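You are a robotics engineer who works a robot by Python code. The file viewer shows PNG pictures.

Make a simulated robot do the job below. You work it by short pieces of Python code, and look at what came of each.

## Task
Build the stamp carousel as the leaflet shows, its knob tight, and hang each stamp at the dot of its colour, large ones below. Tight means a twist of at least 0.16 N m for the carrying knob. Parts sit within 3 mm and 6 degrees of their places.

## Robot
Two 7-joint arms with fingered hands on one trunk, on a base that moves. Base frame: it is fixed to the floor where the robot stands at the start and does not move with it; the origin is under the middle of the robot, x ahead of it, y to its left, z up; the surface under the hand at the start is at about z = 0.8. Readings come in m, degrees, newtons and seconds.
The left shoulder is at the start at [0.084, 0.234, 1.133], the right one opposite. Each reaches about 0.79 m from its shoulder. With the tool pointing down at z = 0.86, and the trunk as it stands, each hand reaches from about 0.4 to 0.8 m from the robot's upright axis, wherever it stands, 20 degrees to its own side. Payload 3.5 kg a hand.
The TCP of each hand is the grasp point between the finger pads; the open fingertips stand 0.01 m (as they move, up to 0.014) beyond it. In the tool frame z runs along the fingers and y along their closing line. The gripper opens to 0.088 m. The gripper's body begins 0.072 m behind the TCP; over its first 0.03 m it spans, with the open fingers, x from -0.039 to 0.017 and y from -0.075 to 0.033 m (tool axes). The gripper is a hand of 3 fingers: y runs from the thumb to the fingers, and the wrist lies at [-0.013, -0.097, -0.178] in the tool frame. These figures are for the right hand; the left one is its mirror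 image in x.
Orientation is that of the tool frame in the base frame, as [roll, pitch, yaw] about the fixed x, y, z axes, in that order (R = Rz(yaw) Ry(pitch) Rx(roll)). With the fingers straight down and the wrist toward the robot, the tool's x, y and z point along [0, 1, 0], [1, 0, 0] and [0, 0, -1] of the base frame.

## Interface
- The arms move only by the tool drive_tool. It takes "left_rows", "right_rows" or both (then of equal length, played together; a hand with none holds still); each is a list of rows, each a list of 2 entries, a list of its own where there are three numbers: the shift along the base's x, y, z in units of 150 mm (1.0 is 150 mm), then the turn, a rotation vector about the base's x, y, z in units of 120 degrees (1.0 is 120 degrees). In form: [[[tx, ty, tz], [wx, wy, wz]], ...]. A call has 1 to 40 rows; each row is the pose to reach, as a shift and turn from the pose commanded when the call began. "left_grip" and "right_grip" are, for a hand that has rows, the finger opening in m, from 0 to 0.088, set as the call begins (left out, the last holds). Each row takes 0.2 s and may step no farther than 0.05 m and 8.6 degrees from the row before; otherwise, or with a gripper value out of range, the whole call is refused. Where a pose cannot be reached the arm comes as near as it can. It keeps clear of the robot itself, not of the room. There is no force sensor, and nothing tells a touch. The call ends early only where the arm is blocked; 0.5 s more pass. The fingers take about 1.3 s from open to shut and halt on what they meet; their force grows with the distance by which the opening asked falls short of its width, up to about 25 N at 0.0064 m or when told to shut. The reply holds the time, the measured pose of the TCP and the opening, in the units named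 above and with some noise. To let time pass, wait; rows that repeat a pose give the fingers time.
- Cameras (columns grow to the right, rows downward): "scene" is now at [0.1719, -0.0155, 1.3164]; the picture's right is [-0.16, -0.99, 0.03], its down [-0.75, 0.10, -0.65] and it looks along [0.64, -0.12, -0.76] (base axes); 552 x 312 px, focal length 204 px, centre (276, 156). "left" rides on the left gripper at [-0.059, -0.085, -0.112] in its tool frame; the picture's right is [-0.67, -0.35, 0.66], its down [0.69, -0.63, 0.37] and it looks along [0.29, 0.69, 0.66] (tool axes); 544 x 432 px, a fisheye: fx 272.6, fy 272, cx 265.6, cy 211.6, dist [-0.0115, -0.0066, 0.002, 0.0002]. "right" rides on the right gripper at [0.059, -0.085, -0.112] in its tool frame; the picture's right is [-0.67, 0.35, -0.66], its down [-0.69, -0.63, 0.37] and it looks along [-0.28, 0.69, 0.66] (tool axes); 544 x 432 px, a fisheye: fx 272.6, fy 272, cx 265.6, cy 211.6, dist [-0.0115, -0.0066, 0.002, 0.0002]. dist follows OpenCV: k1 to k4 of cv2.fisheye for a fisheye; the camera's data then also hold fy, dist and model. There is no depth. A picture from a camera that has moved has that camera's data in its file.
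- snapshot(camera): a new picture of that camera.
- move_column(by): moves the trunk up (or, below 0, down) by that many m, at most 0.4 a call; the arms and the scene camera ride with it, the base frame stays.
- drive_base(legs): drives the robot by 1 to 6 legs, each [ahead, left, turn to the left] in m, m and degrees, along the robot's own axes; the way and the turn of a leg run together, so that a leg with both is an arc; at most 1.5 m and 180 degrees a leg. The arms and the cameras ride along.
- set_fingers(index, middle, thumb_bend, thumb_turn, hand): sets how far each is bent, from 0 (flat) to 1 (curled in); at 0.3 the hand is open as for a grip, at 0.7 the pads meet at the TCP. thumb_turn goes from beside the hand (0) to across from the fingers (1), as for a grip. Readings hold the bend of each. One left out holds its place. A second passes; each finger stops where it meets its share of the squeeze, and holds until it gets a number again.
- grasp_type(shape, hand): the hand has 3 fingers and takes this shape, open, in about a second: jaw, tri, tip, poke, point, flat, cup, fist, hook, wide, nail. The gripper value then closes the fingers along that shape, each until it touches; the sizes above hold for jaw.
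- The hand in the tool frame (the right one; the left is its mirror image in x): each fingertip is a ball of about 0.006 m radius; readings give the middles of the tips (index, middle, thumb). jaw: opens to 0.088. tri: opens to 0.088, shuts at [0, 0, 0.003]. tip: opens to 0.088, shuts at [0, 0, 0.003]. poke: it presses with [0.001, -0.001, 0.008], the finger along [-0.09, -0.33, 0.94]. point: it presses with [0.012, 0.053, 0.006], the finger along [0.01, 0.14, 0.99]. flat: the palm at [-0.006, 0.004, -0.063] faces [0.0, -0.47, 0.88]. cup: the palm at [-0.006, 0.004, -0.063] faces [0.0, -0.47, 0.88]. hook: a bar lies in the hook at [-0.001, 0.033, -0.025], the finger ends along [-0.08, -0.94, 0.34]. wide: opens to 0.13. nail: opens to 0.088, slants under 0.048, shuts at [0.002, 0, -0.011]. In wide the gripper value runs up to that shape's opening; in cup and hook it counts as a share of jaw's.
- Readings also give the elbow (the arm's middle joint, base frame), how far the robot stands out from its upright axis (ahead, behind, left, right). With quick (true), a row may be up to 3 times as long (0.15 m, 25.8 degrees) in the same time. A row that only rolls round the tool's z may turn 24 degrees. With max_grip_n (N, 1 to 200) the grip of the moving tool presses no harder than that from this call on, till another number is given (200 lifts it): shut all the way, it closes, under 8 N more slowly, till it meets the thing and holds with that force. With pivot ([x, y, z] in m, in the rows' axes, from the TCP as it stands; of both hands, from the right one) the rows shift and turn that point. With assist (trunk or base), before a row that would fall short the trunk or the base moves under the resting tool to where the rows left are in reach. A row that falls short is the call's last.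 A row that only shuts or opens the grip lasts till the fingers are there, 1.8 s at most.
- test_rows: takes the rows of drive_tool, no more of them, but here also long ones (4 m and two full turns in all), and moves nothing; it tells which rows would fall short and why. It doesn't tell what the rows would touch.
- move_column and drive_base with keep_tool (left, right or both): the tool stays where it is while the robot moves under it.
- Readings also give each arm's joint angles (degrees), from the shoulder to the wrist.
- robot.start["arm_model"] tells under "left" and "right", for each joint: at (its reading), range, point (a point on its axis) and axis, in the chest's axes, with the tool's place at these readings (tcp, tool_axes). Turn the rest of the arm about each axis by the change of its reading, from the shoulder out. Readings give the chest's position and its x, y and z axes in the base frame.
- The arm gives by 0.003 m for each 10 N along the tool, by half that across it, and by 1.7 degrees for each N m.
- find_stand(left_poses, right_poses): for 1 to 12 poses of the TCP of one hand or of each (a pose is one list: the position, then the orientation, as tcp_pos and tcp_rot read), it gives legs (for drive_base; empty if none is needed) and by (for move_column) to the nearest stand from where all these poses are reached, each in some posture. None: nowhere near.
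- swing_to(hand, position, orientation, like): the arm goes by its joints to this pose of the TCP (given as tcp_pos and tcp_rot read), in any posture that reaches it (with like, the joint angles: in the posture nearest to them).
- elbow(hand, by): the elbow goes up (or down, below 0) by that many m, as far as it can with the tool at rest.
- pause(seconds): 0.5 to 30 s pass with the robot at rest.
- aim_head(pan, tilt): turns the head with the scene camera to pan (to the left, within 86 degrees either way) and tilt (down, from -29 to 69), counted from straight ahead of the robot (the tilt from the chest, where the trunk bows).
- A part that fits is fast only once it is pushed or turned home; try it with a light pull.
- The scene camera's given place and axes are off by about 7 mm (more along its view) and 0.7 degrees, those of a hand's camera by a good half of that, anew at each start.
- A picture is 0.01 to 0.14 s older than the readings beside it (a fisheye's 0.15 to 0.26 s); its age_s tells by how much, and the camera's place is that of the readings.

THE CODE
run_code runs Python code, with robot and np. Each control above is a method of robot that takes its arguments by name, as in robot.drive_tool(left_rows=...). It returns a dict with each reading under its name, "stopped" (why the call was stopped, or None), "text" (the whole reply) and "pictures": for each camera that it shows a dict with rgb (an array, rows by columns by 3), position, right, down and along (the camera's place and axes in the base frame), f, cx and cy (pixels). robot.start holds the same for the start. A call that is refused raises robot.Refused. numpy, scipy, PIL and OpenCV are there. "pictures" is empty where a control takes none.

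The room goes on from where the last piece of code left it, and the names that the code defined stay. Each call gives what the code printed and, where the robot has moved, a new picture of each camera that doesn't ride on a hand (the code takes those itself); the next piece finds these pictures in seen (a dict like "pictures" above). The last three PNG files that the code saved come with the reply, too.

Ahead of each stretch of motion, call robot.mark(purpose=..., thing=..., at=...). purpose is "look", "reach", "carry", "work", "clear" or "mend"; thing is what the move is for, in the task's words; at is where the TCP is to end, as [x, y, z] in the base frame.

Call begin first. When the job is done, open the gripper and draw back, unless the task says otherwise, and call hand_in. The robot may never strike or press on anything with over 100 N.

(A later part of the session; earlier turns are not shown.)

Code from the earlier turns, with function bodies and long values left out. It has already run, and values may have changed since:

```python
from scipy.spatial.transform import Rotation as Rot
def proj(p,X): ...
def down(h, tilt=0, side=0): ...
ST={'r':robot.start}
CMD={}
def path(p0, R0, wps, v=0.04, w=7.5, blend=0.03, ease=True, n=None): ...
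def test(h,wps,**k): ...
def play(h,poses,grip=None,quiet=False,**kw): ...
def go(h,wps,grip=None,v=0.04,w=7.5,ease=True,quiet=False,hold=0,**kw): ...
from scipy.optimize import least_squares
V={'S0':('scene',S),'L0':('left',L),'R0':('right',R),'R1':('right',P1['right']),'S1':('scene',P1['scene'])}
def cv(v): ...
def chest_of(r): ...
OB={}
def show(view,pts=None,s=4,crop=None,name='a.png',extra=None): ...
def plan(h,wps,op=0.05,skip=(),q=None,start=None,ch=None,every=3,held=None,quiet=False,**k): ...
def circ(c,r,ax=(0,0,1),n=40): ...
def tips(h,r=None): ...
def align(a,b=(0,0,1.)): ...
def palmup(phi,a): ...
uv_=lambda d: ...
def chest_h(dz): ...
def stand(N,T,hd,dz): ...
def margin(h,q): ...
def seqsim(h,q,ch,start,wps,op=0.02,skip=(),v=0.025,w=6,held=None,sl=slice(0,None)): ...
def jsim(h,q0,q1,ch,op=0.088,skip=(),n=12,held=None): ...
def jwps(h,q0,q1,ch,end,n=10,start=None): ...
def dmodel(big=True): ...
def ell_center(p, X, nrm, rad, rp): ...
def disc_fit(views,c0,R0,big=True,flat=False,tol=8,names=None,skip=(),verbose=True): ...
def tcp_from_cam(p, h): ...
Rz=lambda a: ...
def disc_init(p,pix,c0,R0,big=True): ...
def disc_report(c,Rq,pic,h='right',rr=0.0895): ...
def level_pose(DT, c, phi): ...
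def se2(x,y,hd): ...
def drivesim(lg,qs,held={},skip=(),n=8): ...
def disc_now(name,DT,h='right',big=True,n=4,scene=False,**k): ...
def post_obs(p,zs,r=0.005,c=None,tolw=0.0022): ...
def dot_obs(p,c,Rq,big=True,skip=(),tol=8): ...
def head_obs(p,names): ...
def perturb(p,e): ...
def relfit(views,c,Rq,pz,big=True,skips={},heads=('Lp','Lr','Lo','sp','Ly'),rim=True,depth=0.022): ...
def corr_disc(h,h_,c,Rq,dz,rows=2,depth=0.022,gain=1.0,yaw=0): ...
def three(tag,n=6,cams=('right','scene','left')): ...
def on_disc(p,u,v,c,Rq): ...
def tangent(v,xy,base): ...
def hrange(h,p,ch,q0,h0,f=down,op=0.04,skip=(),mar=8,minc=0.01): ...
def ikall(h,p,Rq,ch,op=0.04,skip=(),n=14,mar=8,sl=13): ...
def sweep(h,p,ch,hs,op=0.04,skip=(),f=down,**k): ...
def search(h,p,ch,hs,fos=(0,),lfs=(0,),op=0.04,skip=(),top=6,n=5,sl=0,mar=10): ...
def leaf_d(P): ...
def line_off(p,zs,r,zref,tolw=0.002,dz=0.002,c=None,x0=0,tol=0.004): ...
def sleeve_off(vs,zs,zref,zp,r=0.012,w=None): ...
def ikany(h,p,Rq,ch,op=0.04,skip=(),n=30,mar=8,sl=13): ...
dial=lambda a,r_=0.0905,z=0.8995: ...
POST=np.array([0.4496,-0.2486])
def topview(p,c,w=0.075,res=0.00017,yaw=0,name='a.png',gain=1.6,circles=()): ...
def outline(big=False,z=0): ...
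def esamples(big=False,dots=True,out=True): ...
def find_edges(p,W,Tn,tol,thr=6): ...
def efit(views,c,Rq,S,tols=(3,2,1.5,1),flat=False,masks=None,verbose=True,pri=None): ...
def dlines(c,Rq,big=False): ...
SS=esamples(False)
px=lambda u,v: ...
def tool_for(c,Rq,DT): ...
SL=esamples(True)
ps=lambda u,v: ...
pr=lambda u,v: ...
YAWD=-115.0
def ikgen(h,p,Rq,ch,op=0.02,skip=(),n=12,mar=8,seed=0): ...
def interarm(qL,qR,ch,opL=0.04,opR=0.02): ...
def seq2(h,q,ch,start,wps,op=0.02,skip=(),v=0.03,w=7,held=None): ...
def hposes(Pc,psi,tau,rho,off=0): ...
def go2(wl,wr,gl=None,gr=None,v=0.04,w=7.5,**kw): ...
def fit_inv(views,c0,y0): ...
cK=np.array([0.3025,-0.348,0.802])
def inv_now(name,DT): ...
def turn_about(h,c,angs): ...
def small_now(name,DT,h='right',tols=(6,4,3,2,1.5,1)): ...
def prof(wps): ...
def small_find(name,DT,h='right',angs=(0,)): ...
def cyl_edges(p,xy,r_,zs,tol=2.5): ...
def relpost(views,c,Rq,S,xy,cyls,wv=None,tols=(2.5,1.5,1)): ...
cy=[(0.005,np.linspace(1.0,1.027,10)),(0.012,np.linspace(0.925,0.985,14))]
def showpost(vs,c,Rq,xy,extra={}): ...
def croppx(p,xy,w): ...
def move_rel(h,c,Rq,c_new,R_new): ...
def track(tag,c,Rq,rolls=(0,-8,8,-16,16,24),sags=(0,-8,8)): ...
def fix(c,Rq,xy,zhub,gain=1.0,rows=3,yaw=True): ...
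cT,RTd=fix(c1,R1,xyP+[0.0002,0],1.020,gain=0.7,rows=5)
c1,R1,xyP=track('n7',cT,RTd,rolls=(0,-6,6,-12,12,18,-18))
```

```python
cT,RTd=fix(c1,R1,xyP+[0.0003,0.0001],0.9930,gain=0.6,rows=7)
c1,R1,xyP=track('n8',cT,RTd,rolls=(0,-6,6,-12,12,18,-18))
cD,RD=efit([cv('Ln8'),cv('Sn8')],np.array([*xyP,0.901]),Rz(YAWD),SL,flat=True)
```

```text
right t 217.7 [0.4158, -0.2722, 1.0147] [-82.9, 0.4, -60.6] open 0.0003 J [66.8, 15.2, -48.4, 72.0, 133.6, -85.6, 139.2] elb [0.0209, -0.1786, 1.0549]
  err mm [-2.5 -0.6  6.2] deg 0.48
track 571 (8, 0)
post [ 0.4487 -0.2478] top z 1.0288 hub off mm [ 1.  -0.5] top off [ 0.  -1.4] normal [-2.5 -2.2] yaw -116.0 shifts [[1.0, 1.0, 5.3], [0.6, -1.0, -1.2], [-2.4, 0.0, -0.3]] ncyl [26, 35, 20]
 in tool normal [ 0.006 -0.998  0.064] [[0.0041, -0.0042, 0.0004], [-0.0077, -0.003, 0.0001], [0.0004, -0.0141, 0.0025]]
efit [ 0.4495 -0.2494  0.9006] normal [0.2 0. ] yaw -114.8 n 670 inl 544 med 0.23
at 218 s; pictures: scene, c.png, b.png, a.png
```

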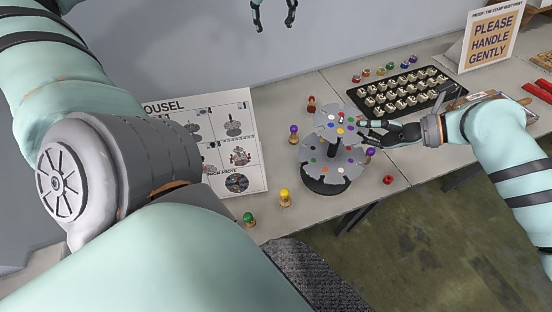

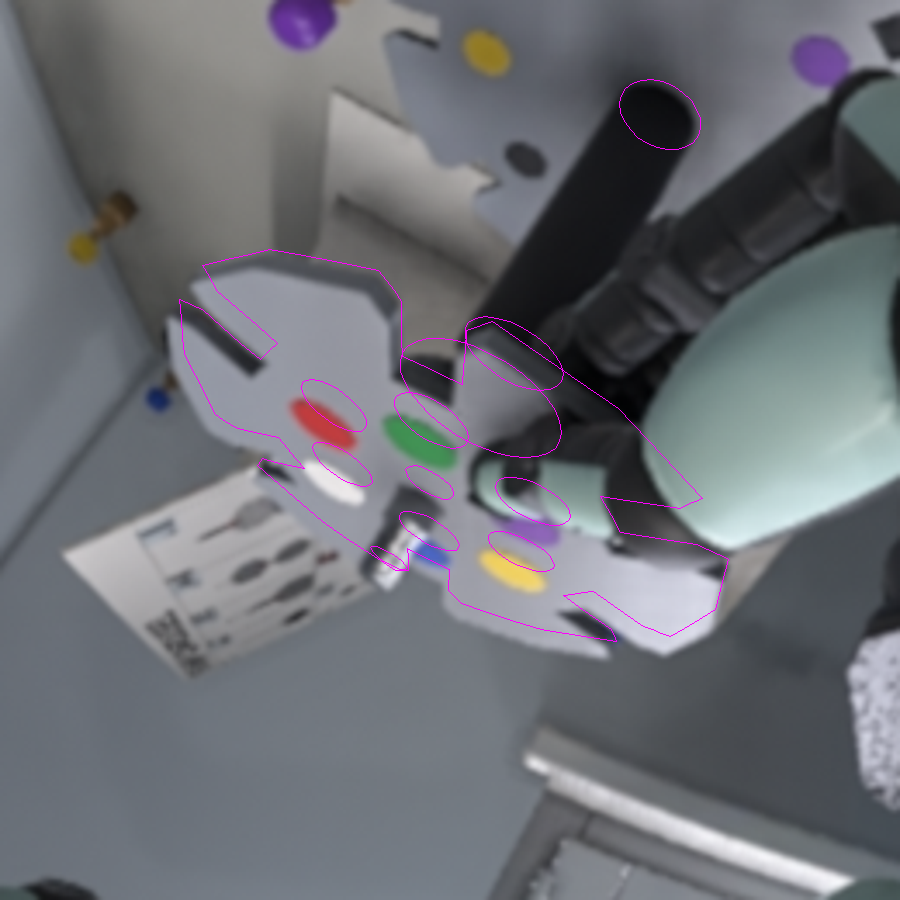

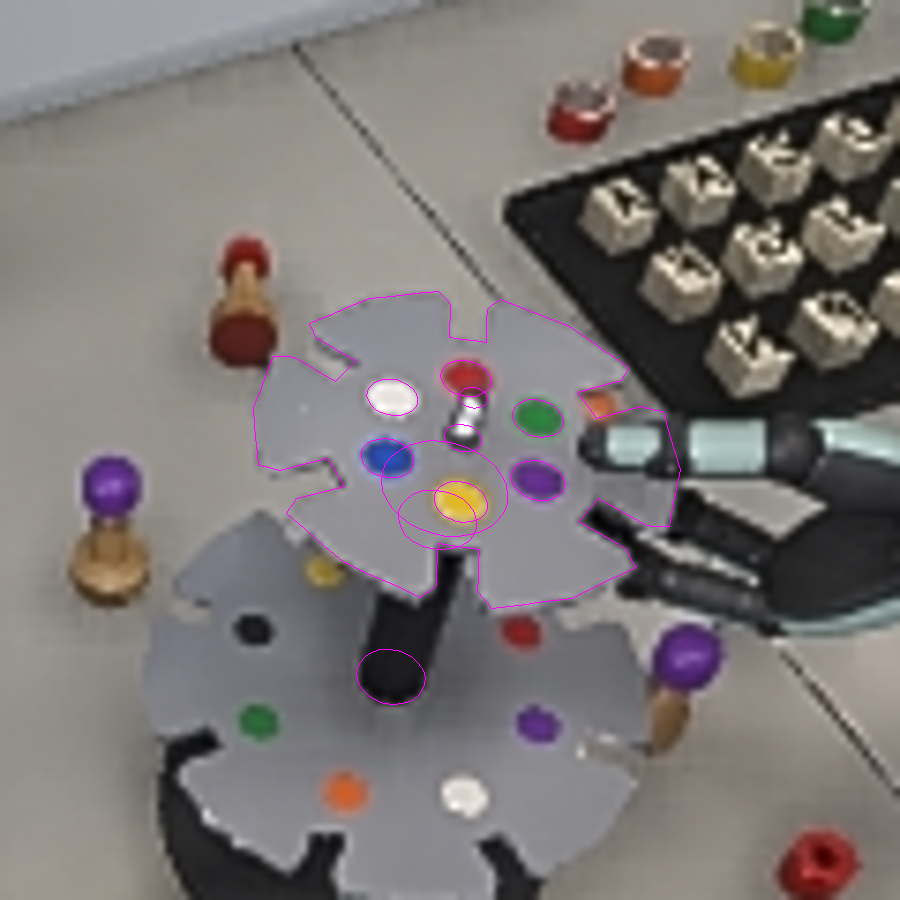

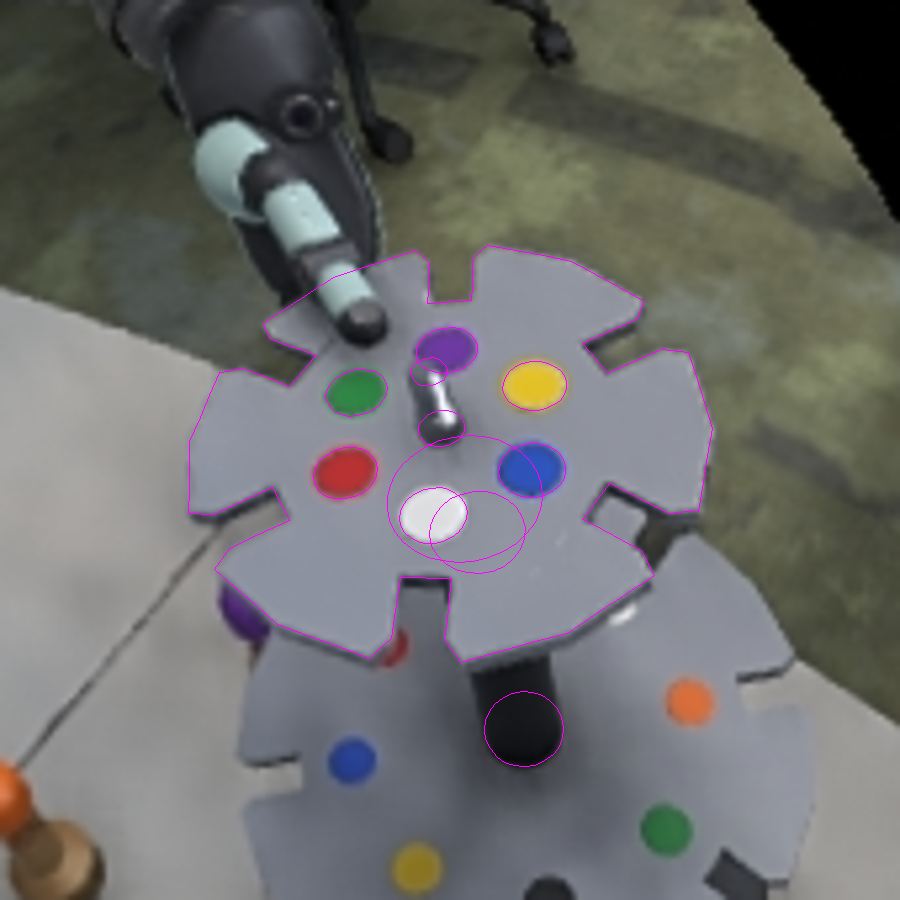

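```python
p,Rq=CMD['right']
r=play('right',[(p+[0,0,0.006],Rq),(p+[0,0,0.0125],Rq),(p+[0,0,0.0135],Rq)])
r=play('right',[(p+[0,0,0.0135],Rq)]*2+[(p+[0,0,z],Rq) for z in (0.011,0.008,0.005,0.003,0.002)],grip=0.016)
print(r['right_fingertips'])
R_,S_,L_=three('n9',8)
best=None
for z in (1.015,1.022,1.029):
    c2,R2=efit([S_,L_],np.array([*xyP,z]),Rz(-116),SS,tols=(3,2,1.5),verbose=False); X=np.array([s[0] for s in SS]); Tn=np.array([s[1] for s in SS])
    n=sum(len(find_edges(p_,c2+R2.apply(X),R2.apply(Tn),1.0)) for p_ in (S_,L_)); print(z,n,c2)
    if best is None or n>best[0]: best=(n,c2,R2)
c1,R1,xyP,vs=relpost([R_,S_,L_],best[1],best[2],SS,xyP,[cy,cy,cy]); showpost(vs,c1,R1,xyP)
```

```text
right t 218.7 [0.4158, -0.2723, 1.0209] [-83.6, 0.7, -60.7] open 0.0003 J [67.6, 16.0, -48.6, 73.5, 133.7, -85.6, 140.9] elb [0.019, -0.182, 1.0625]
  err mm [-2.5 -0.7 -1.1] deg 0.36
right t 221.4 [0.4175, -0.2707, 1.0087] [-83.5, 0.7, -60.5] open 0.0167 J [66.6, 15.4, -48.9, 72.4, 133.2, -85.4, 139.3] elb [0.016, -0.1803, 1.0546]
  err mm [-0.8  0.9 -1.8] deg 0.25
[[0.0052, 0.0134, 0.0032], [-0.0088, 0.0135, 0.0045], [-0.0003, -0.0152, 0.0038]]
1.015 599 [ 0.4497 -0.2493  1.0124]
1.022 411 [ 0.4472 -0.2465  1.018 ]
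1.029 314 [ 0.4494 -0.2465  1.0289]
post [ 0.4475 -0.2482] top z 1.0153 hub off mm [-0.  -0.2] top off [-0.  -0.3] normal [-0.  -0.1] yaw -116.6 shifts [[1.5, 3.4, 0.7], [0.3, -2.7, -3.2], [-3.9, 0.0, 1.0]] ncyl [25, 34, 27]
at 221 s; pictures: scene, c.png, b.png, a.png
```

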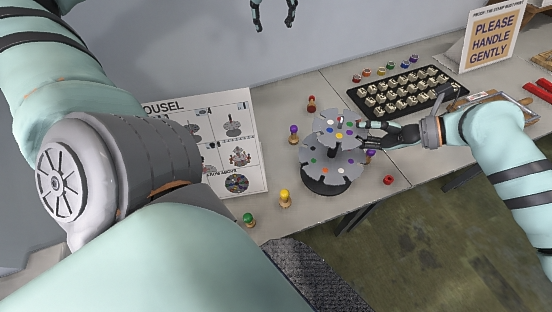

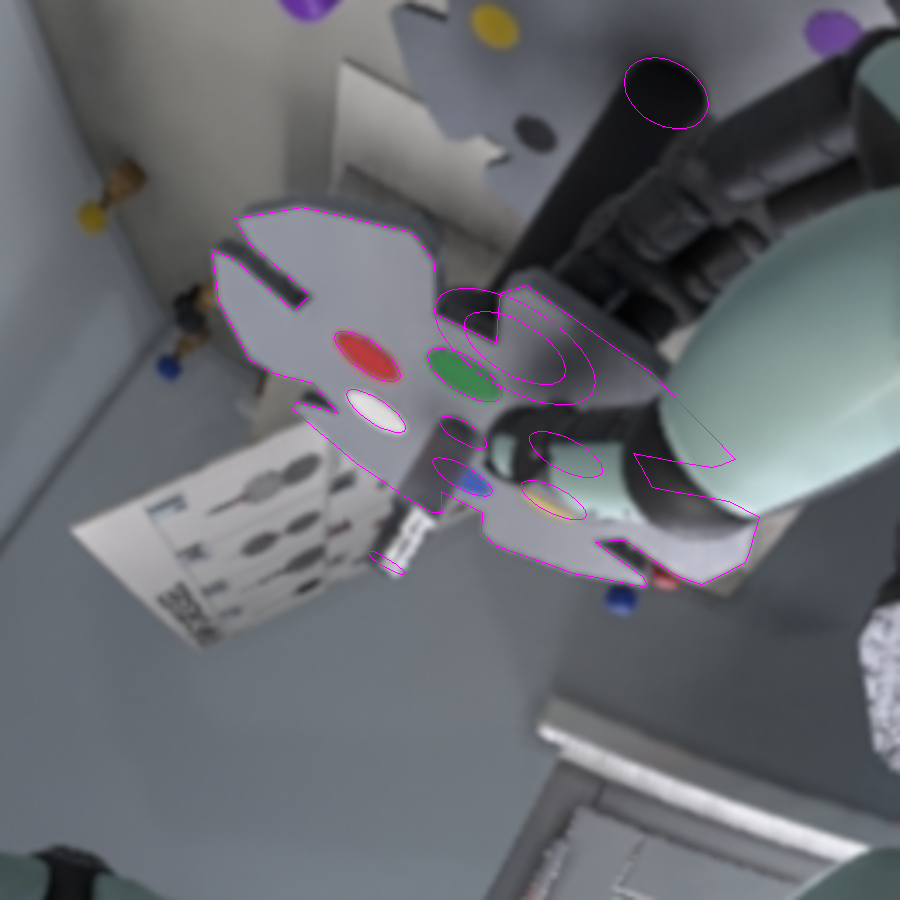

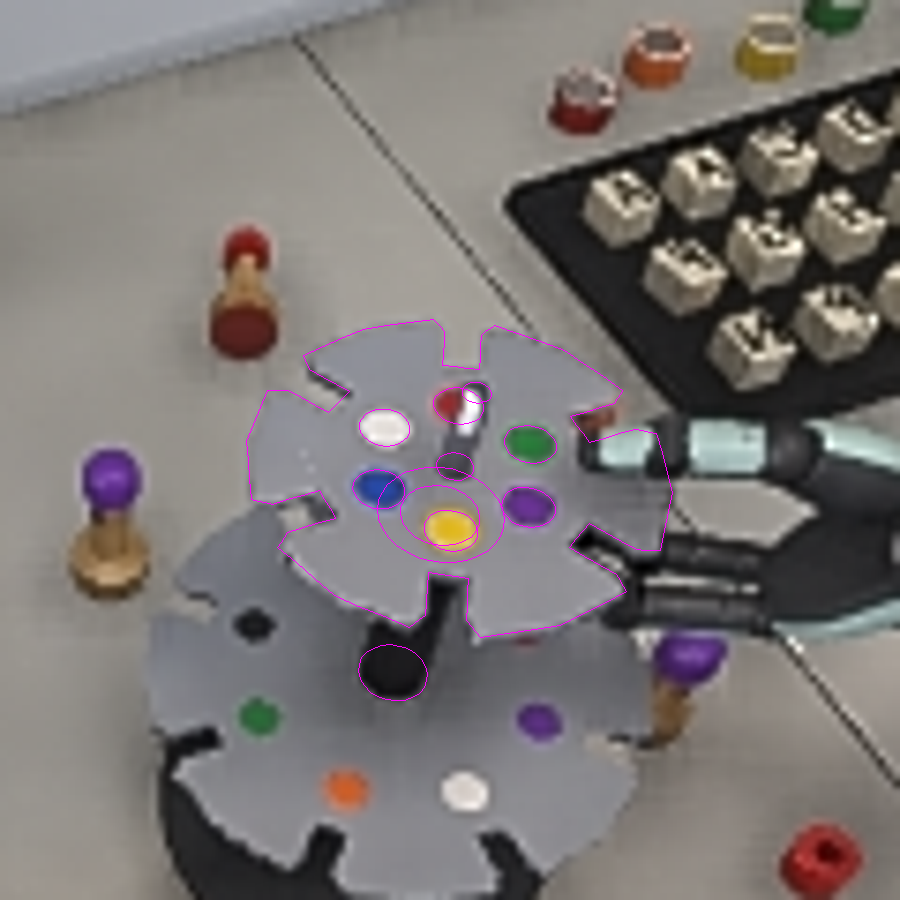

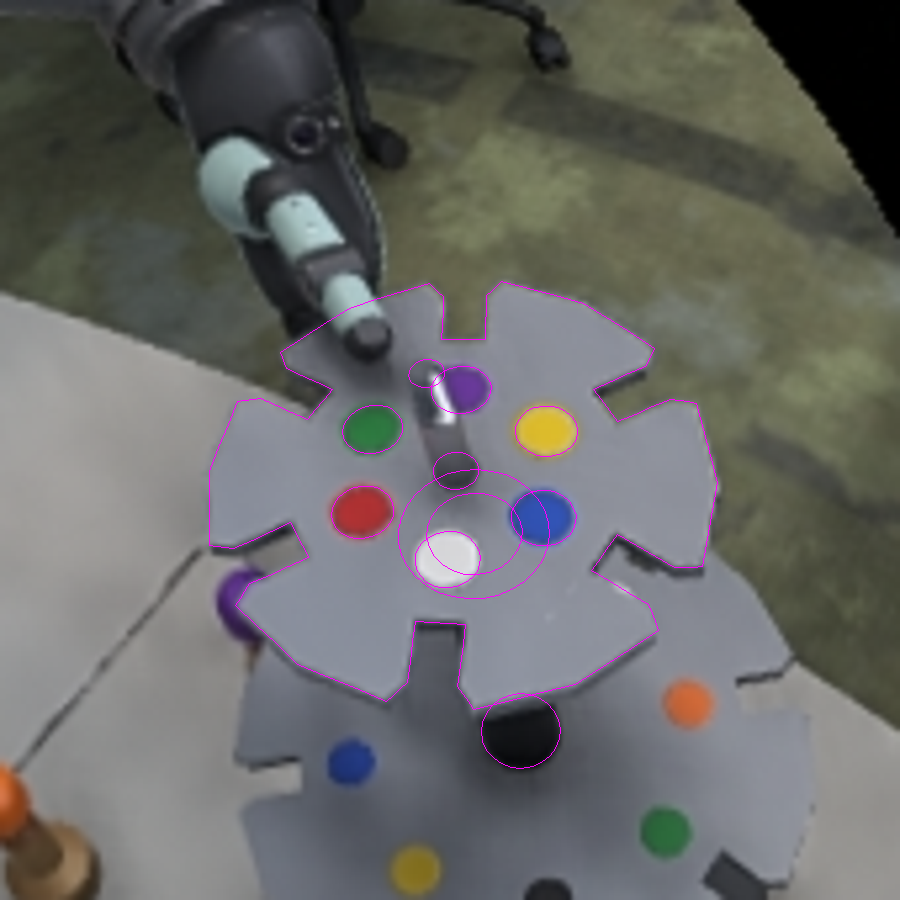

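```python
OB['d_on']=(POST,.0615,0.993,1.015)
p,Rq=CMD['right']; f=Rq.apply([0,0,1]); f[2]=0; f/=np.linalg.norm(f)
qR=np.array(ST['r']['right_joint angles']); chn=chest_of(ST['r'])
pb=p-0.06*f+[0,0,0.002]
RK_=down(-45); pk=np.array([cK[0],cK[1],0.8175])-RK_.apply([-0.0015,-0.0005,0])
wps=[(p-0.02*f+[0,0,0.002],Rq,0.012),(pb,Rq,0.025),(np.array([0.33,-0.335,1.0]),down(-135,-65)),(np.array([0.31,-0.35,0.97]),down(-105,-20)),(pk+[0,0,0.10],down(-60)),(pk+[0,0,0.035],RK_)]
q,w_,f_=plan('right',wps[1:]+[(pk,RK_)],op=0.04,skip=('red','table','d_on'),every=6); print(w_,f_)
test('right',wps+[(pk,RK_)])
hd=-45
print(seq2('right',q,chn,(pk,RK_),[(pk+[0,0,0.2],RK_),(np.array([*POST,1.09]),RK_),(np.array([*POST,1.03]),RK_)],skip=('red','table','post')))
```

```text
0 [ 0.397 -0.284  1.011]  [ 66  17 -48  70 136 -89 138] elbz 1.06 [(39, 'slL', 1), (46, 'post', 1)] arm (111, 'D', 13) body 148
6 [ 0.352 -0.314  1.008]  [  74   20  -51   63  140 -102  136] elbz 1.10 [(76, 'D', 0), (99, 'slL', 0)] arm (155, 'D', 13) body 160
12 [ 0.334 -0.331  1.001]  [  82   19  -56   57  138 -111  135] elbz 1.14 [(87, 'D', 0), (111, 'sp', 0)] arm (179, 'D', 13) body 157
18 [ 0.325 -0.339  0.992]  [  86   18  -59   59  129 -114  131] elbz 1.15 [(94, 'D', 0), (108, 'sp', 0)] arm (183, 'post', 17) body 154
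24 [ 0.318 -0.344  0.982]  [  87   18  -63   66  117 -113  127] elbz 1.16 [(100, 'D', 0), (105, 'sp', 0)] arm (145, 'post', 17) body 154
30 [ 0.311 -0.349  0.972]  [  88   19  -67   75  104 -113  125] elbz 1.16 [(92, 'D', 2), (102, 'post', 17)] arm (102, 'post', 17) body 154
36 [ 0.308 -0.349  0.955]  [  83   21  -66   84   90 -106  113] elbz 1.14 [(77, 'post', 17), (82, 'D', 2)] arm (77, 'post', 17) body 161
42 [ 0.306 -0.348  0.936]  [ 77  24 -66  91  76 -95  95] elbz 1.11 [(75, 'sp', 0), (77, 'D', 2)] arm (82, 'post', 17) body 163
48 [ 0.304 -0.347  0.913]  [ 71  28 -67  96  65 -80  76] elbz 1.09 [(58, 'sp', 0), (77, 'D', 0)] arm (112, 'slL', 17) body 164
54 [ 0.304 -0.347  0.832]  [ 65  26 -71  86  60 -60  50] elbz 1.05 [(26, 'sp', 6), (63, 'D', 9)] arm (69, 'D', 17) body 161
55 [ 0.304 -0.347  0.818]  [ 64  25 -71  84  59 -58  49] elbz 1.05 [(25, 'sp', 6), (62, 'D', 17)] arm (62, 'D', 17) body 158
(25, 'sp', 6) False
every row is in reach
right fingertips at the last pose, as now bent (base frame): [[0.317, -0.354, 0.814], [0.307, -0.364, 0.813], [0.292, -0.337, 0.814]]
{'q': array([ 95.5114,  12.3277, -69.226 ,  92.9512,  82.4896, -86.229 ,  83.0832]), 'J': [96, 12, -69, 93, 82, -86, 83], 'mar': 35, 'cl': (6, 'd_on', 2), 'jump': 4, 'body': 104, 'j6': 62}
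at 221 s; pictures: scene
```

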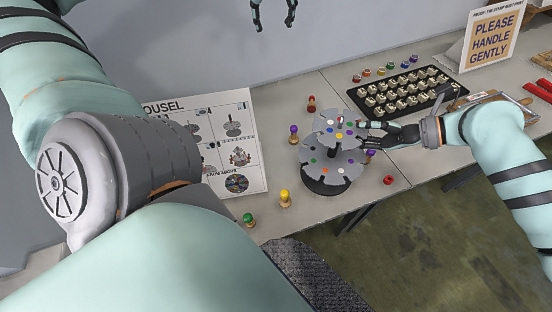

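```python
robot.mark(purpose='clear',thing='small disc',at=[float(x) for x in pb])
r=go('right',wps[:2],grip=0.038,quiet=True)
robot.mark(purpose='reach',thing='red collar',at=[float(x) for x in pk])
r=go('right',wps[2:],v=0.04,w=8)
R_,S_,L_=three('k2',5)
SC=[(0.012*uv_(a),uv_(a+90),'t') for a in range(0,360,12)]+[(0.0054*uv_(a),uv_(a+90),'h') for a in range(0,360,20)]
def collar_fit(p,c0,Rq=None,flat=True,tols=(4,3,2,1.5)):
    Rq=Rq or Rz(0); d=Rq.inv().apply(np.array(c0)-p['position']); a=np.degrees(np.arctan2(d[1],d[0]))
    S=SC+[(0.012*uv_(a+180+b)-[0,0,0.020],uv_(a+b+270),'b') for b in range(-80,81,12)]+[(0.012*uv_(a+s*97)-[0,0,z],np.array([0,0,1.]),'s') for s in (1,-1) for z in np.linspace(0.003,0.017,6)]
    return efit([p],c0,Rq,S,tols=tols,flat=flat,pri=lambda c,R:np.r_[(R*Rq.inv()).as_rotvec()[2]/0.001,(c[2]-c0[2])/0.0003 if flat else 0])
ck,Rk=collar_fit(R_,np.array([cK[0],cK[1],0.8215]))
tp=tips('right'); pts={'i':tp[0],'m':tp[1],'t':tp[2],'top':circ(ck,0.012,np.array([0,0,1.]),33),'bot':circ(ck-[0,0,0.02],0.012,np.array([0,0,1.]),33)}
u,v=proj(R_,ck); show(R_,pts,7,(int(u-60),int(v-60),int(u+60),int(v+60)),'c.png')
efit([L_,S_],np.array([*POST,1.013]),Rz(-116.6),SS); efit([L_,S_],np.array([*POST,0.901]),Rz(-115),SL)
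```

```text
right t 227.8 [0.3027, -0.3476, 0.8514] [180.0, 0.2, 45.3] open 0.0365 J [66.1, 27.5, -69.4, 89.6, 62.2, -63.6, 51.7] elb [-0.0399, -0.1767, 1.0623]
  err mm [-1.2 -0.3 -1.1] deg 0.36
efit [ 0.3024 -0.3518  0.8159] normal [0. 0.] yaw -0.0 n 75 inl 56 med 0.23
efit [ 0.4497 -0.2493  1.0126] normal [0.2 0.2] yaw -116.5 n 608 inl 432 med 0.29
efit [ 0.4496 -0.2494  0.8998] normal [1.1 0.3] yaw -114.7 n 652 inl 474 med 0.28
at 228 s; pictures: scene, c.png
```

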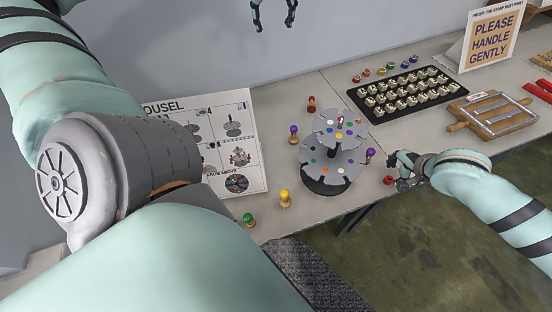

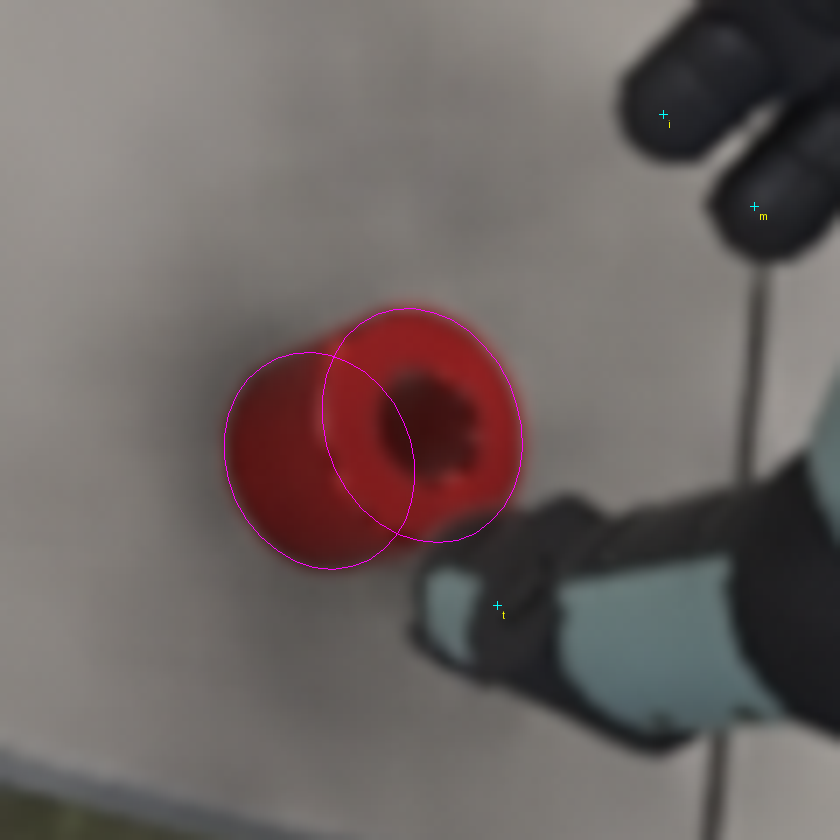

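```python
ck2=R_['position']+(ck-R_['position'])*(0.8215-R_['position'][2])/(ck[2]-R_['position'][2]); print(ck2)
pk=np.array([ck2[0]+0.0006,ck2[1],0.8178])-RK_.apply([-0.0015,-0.0005,0])
r=go('right',[(pk,RK_,0.013)],hold=1,quiet=True)
r=play('right',[CMD['right']],grip=0.0,max_grip_n=10); print(r['right_fingertips'])
OB.pop('red',None)
robot.mark(purpose='carry',thing='red collar',at=[float(POST[0]),float(POST[1]),1.03])
pt=np.array([*POST,1.075])+RK_.apply([0.0015,0.001,0])
wps=[(pk+[0,0,0.03],RK_,0.015),(pk+[0.01,0.0,0.18],RK_),(pt+[-0.07,-0.05,0.01],RK_),(pt+[0,0,0.004],RK_,0.03),(pt,RK_,0.01)]
print(plan('right',wps,op=0.02,skip=('table',),quiet=True)[1:])
r=go('right',wps,hold=1); print(r['right_fingertips'])
R_,S_,L_=three('k3',8)
t_,Rh=tcp_from_cam(V['Rk3'][1],'right'); c0=t_+Rh.apply([-0.0015,-0.001,-0.005])
pts={'top':circ(c0,0.012,np.array([0,0,1.]),33),'bot':circ(c0-[0,0,0.02],0.012,np.array([0,0,1.]),33),'tip':circ(np.array([*POST,1.0465]),0.004,np.array([0,0,1.]),33)}
for p_,nm,w in ((R_,'c.png',60),(S_,'b.png',30),(L_,'a.png',36)):
    u,v=proj(p_,np.array([*POST,1.055])); show(p_,pts,450/w,(int(u-w),int(v-w),int(u+w),int(v+w)),nm)
```

```text
[ 0.3017 -0.3477  0.8215]
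right t 230.4 [0.3018, -0.3478, 0.8161] [180.0, 0.2, 45.3] open 0.0192 J [63.0, 25.4, -70.6, 85.6, 58.0, -59.4, 49.5] elb [-0.0344, -0.1658, 1.0441]
  err mm [-1.9 -0.8 -1.7] deg 0.36
[[0.0053, 0.0157, 0.0022], [-0.0103, 0.0138, 0.0029], [0.0007, -0.0149, 0.0016]]
((21, 'post', 2), np.False_)
right t 233.9 [0.4508, -0.2482, 1.0747] [180.0, 0.2, 45.2] open 0.0181 J [100.3, 13.3, -65.6, 92.5, 89.1, -90.0, 83.1] elb [0.0847, -0.2074, 1.2204]
  err mm [-0.6  0.  -0.3] deg 0.28
[[0.0044, 0.0145, 0.0032], [-0.0082, 0.0137, 0.0032], [0.0007, -0.0149, 0.0016]]
at 234 s; pictures: scene, c.png, b.png, a.png
```

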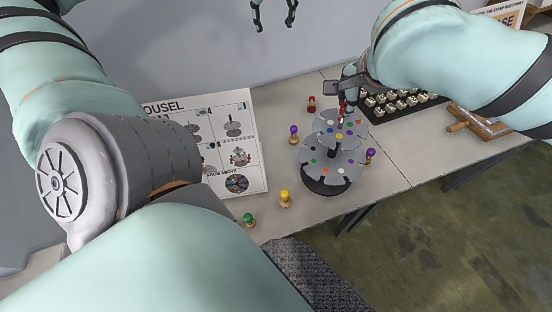

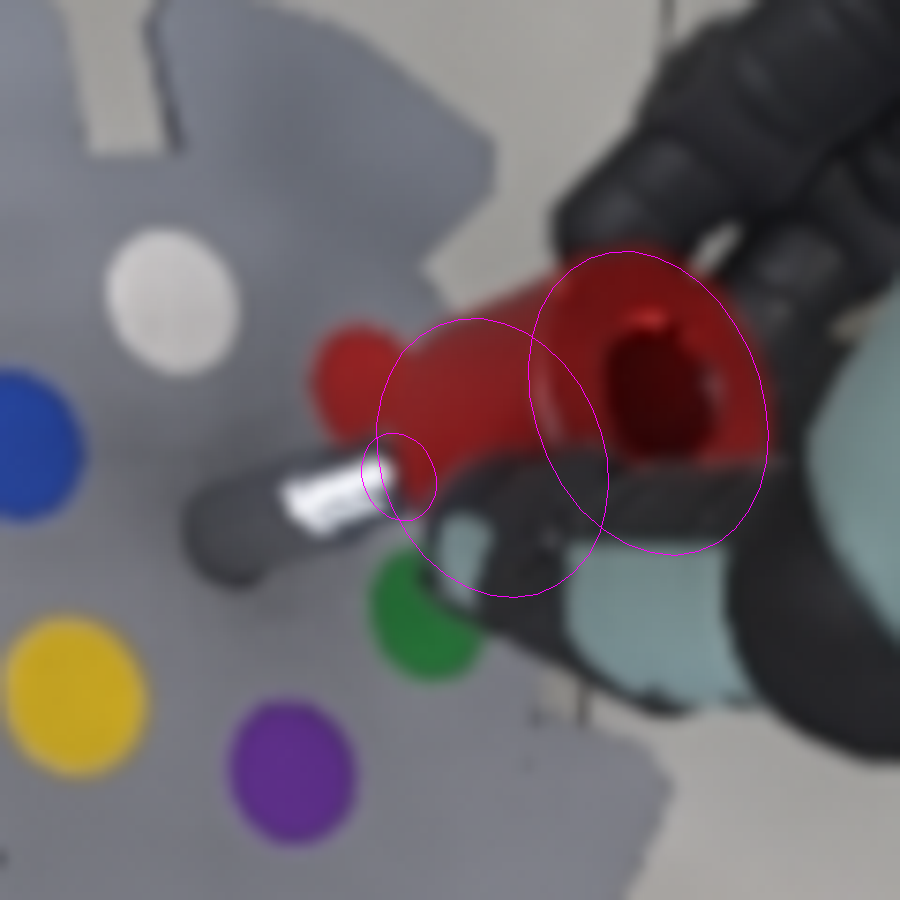

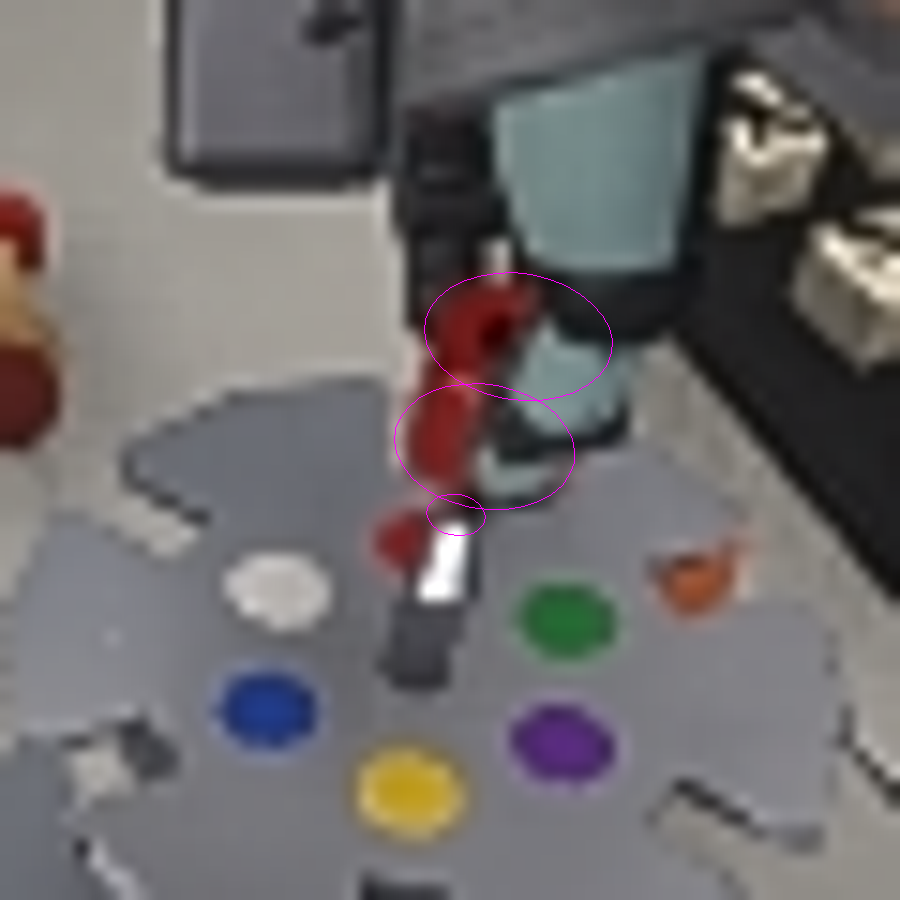

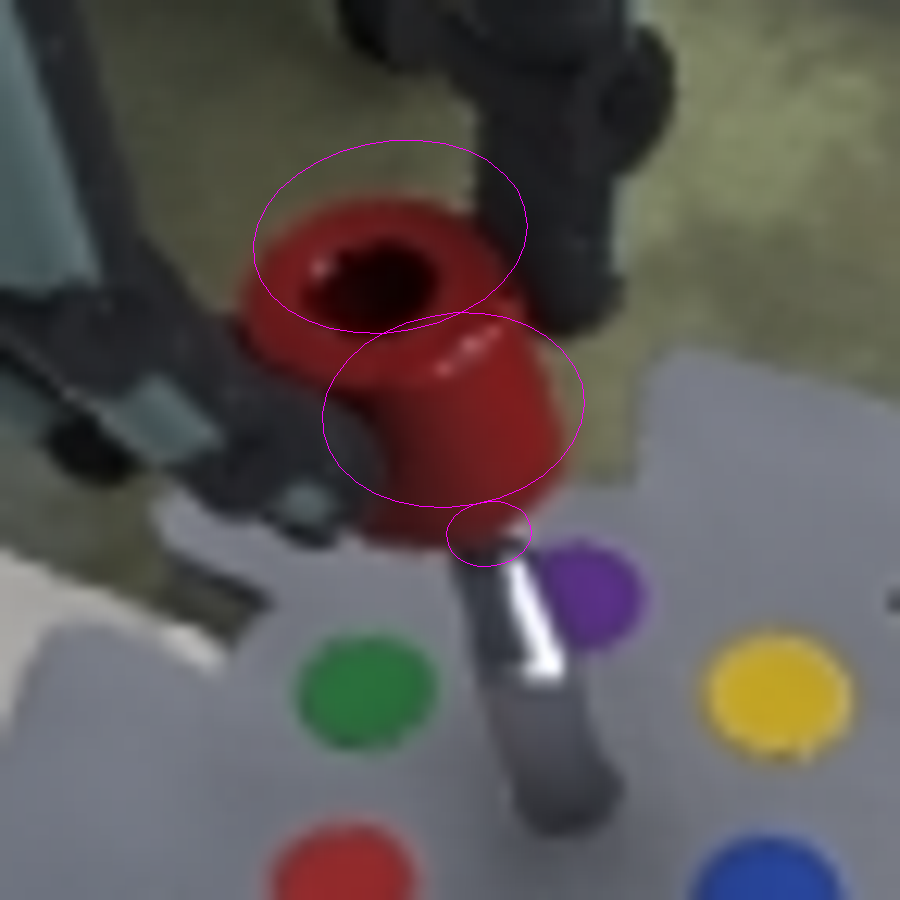

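```python
ZS=1.0135; YAWS=-116.5
def regview(p0,models,tols=(4,2.5,1.5,1),verbose=True):
    # models: list of (c,Rq,S); finds the camera shift that makes them fit
    sh=np.zeros(3); W=np.vstack([c+Rq.apply([s[0] for s in S]) for c,Rq,S in models]); Tn=np.vstack([Rq.apply([s[1] for s in S]) for c,Rq,S in models])
    for tol in tols:
        p=dict(p0); p['position']=p0['position']+sh; E=find_edges(p,W,Tn,tol)
        I=np.array([e[0] for e in E]);U=np.array([e[1] for e in E]);Nn=np.array([e[2] for e in E])
        s=least_squares(lambda x:np.r_[((proj(p,W[I]-x)-U)*Nn).sum(1)/0.3,(sh+x)/0.004],np.zeros(3),loss='cauchy',x_scale=0.001); sh=sh+s.x
    p=dict(p0); p['position']=p0['position']+sh
    if verbose: print('  reg',np.round(sh*1000,1),'inl',int((np.abs(s.fun)<2).sum()),'/',len(W))
    return p
MS=lambda:[(np.array([*POST,ZS]),Rz(YAWS),SS)]
def cylS(p,c,Rq,r_=0.0118,H=0.020,hole=0.0053):
    d=Rq.inv().apply(np.array(c)-p['position']); a=np.degrees(np.arctan2(d[1],d[0]))
    S=[(r_*uv_(a+b),uv_(a+b+90)) for b in range(-90,91,10)]+[(hole*uv_(b),uv_(b+90)) for b in range(0,360,20) if hole]+[(r_*uv_(a+180+b)-[0,0,H],uv_(a+b+270)) for b in range(-80,81,10)]+[(r_*uv_(a+s*95)-[0,0,z],np.array([0,0,1.])) for s in (1,-1) for z in np.linspace(0.002,H-0.002,8)]
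    return np.array([s[0] for s in S]),np.array([s[1] for s in S])
def cylfit(views,c,Rq,tols=(3,2,1.5,1),**k):
    c=np.array(c,float)
    for tol in tols:
        data=[]
        for p in views:
            X,Tn=cylS(p,c,Rq,**k); E=find_edges(p,c+Rq.apply(X),Rq.apply(Tn),tol); data.append((p,X[[e[0] for e in E]],np.array([e[1] for e in E]),np.array([e[2] for e in E])))
        f=lambda x:np.concatenate([((proj(p,c+x[:3]+(Rot.from_rotvec([x[3],x[4],0])*Rq).apply(X))-U)*Nn).sum(1)/0.35 for p,X,U,Nn in data])
        s=least_squares(f,np.zeros(5),loss='cauchy',x_scale=[.001]*3+[.02]*2); c=c+s.x[:3]; Rq=Rot.from_rotvec([s.x[3],s.x[4],0])*Rq
    nz=Rq.apply([0,0,1]); b=c-k.get('H',0.02)*nz
    print('cyl top',np.round(c,4),'bottom off mm',np.round((b[:2]-POST)*1000,1),'z %.4f'%b[2],'tilt',np.round(np.degrees(np.arcsin(nz[:2])),1),'inl',int((np.abs(s.fun)<2).sum()),len(s.fun))
    return c,Rq
def showcyl(vs,c,Rq,r_=0.0118,H=0.02,ws=(60,30,36)):
    nz=Rq.apply([0,0,1.]); pts={'top':circ(c,r_,nz,33),'h':circ(c,0.0053,nz,33),'bot':circ(c-H*nz,r_,nz,33),'tip':circ(np.array([*POST,1.0465]),0.004,np.array([0,0,1.]),33),'ft':circ(np.array([*POST,ZS]),0.005,np.array([0,0,1.]),33)}
    for p_,nm,w in zip(vs,('c.png','b.png','a.png'),ws):
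        u,v=proj(p_,np.array([*POST,1.045])); show(p_,pts,450/w,(int(u-w),int(v-w),int(u+w),int(v+w)),nm)
vs=[regview(p_,MS()) for p_ in (R_,S_,L_)]
ck,Rk=cylfit(vs,c0-[0,0,0.002],Rz(0),tols=(4,3,2,1.5,1)); showcyl(vs,ck,Rk)
```

```text
reg [ 0.4 -1.2 -4.5] inl 224 / 308
  reg [ 2.1 -2.3 -4.4] inl 261 / 308
  reg [-2.7 -0.5 -1.3] inl 268 / 308
cyl top [ 0.4494 -0.2506  1.0762] bottom off mm [-0.4 -2.4] z 1.0562 tilt [0.5 1.3] inl 142 178
at 234 s; pictures: c.png, b.png, a.png
```

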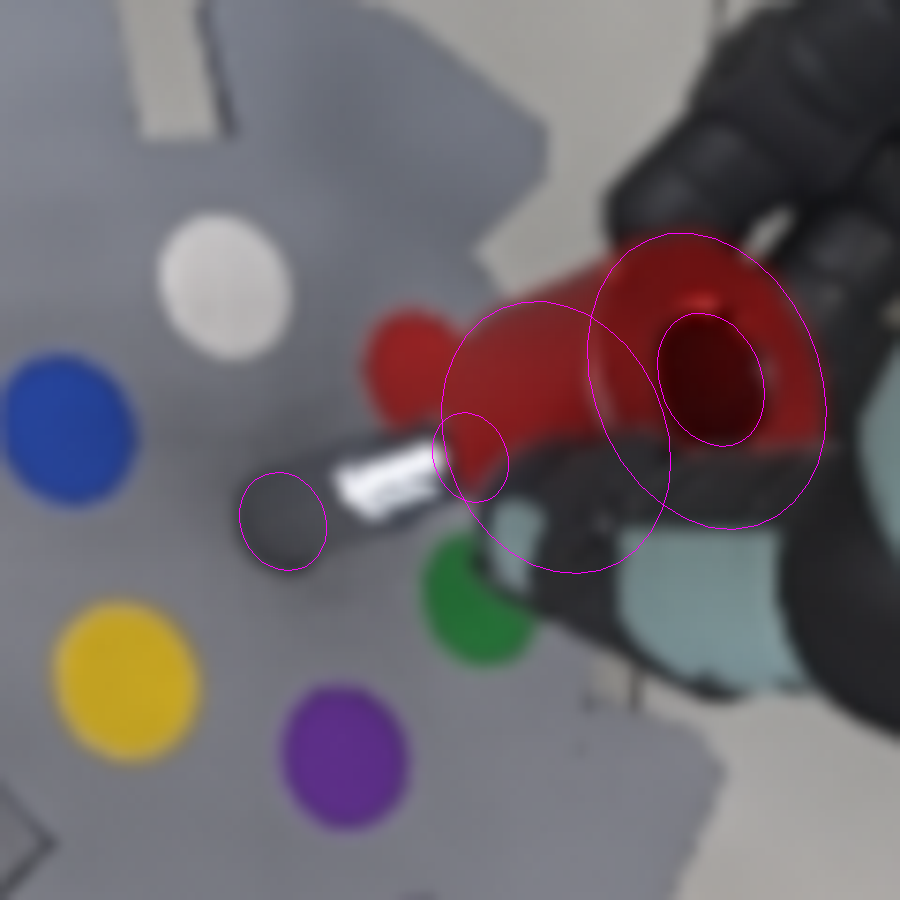

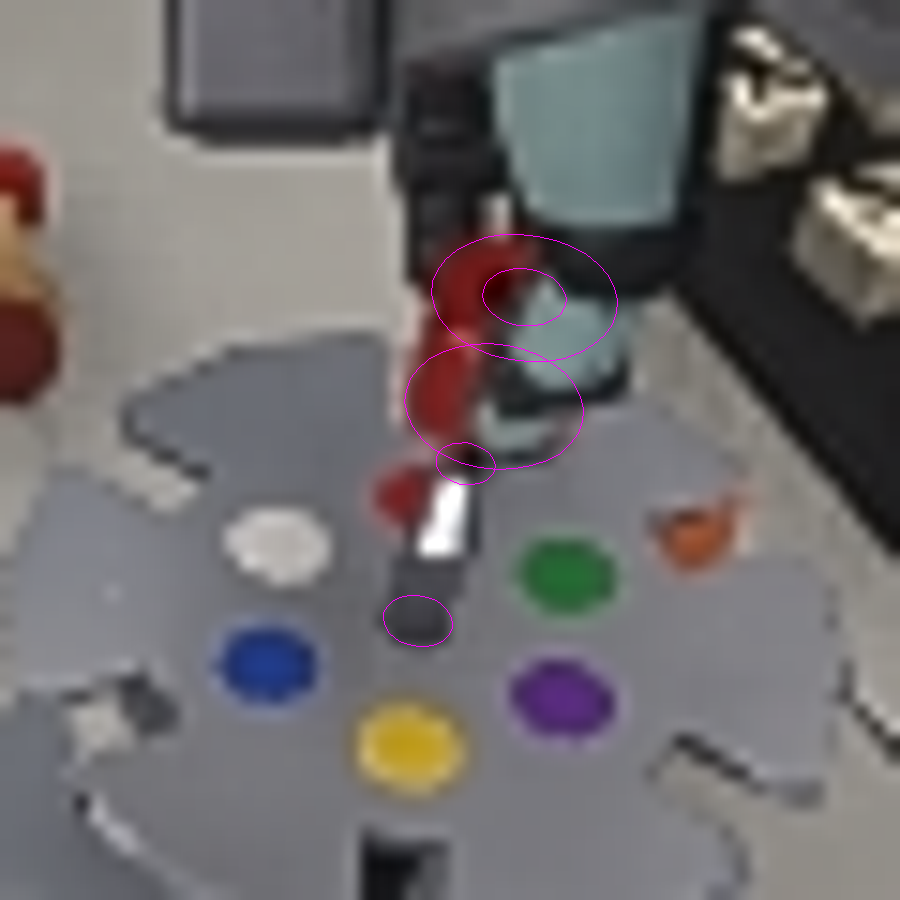

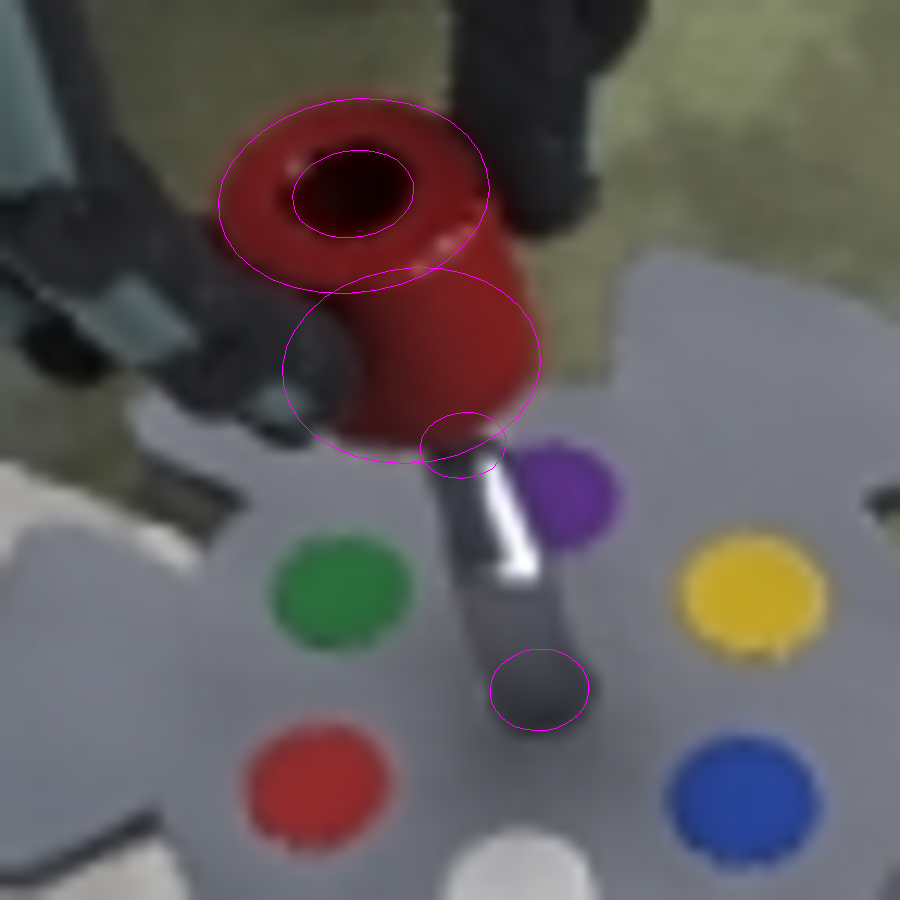

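```python
def cyl_step(h,c,Rq,zb,H=0.02,rows=3,gain=0.7):
    nz=Rq.apply([0,0,1.]); dR=Rot.from_rotvec(align(nz).as_rotvec()*gain); Rn=dR*Rq; cn=np.array([*POST,zb])+Rn.apply([0,0,H])
    pT,RT=move_rel(h,c,Rq,cn,Rn); play(h,path(*CMD[h],[(pT,RT)],ease=False,n=rows)+[(pT,RT)]); return cn,Rn
ck,Rk=cyl_step('right',ck,Rk,1.047)
vs=[regview(p_,MS()) for p_ in three('k4',8)]; ck,Rk=cylfit(vs,ck,Rk); showcyl(vs,ck,Rk)
```

```text
right t 235.0 [0.4509, -0.2463, 1.0657] [-179.9, -0.8, 45.3] open 0.0179 J [98.9, 13.3, -66.0, 93.3, 87.9, -89.0, 83.4] elb [0.0876, -0.2059, 1.2094]
  err mm [-0.8 -0.2 -0.2] deg 0.41
  reg [ 0.4 -1.7 -5. ] inl 215 / 308
  reg [ 2.1 -1.8 -4.1] inl 272 / 308
  reg [-2.5 -0.4 -1.6] inl 266 / 308
cyl top [ 0.4489 -0.249   1.0667] bottom off mm [-0.5 -0.3] z 1.0467 tilt [-0.4 -0.2] inl 139 182
at 235 s; pictures: scene, c.png, b.png, a.png
```

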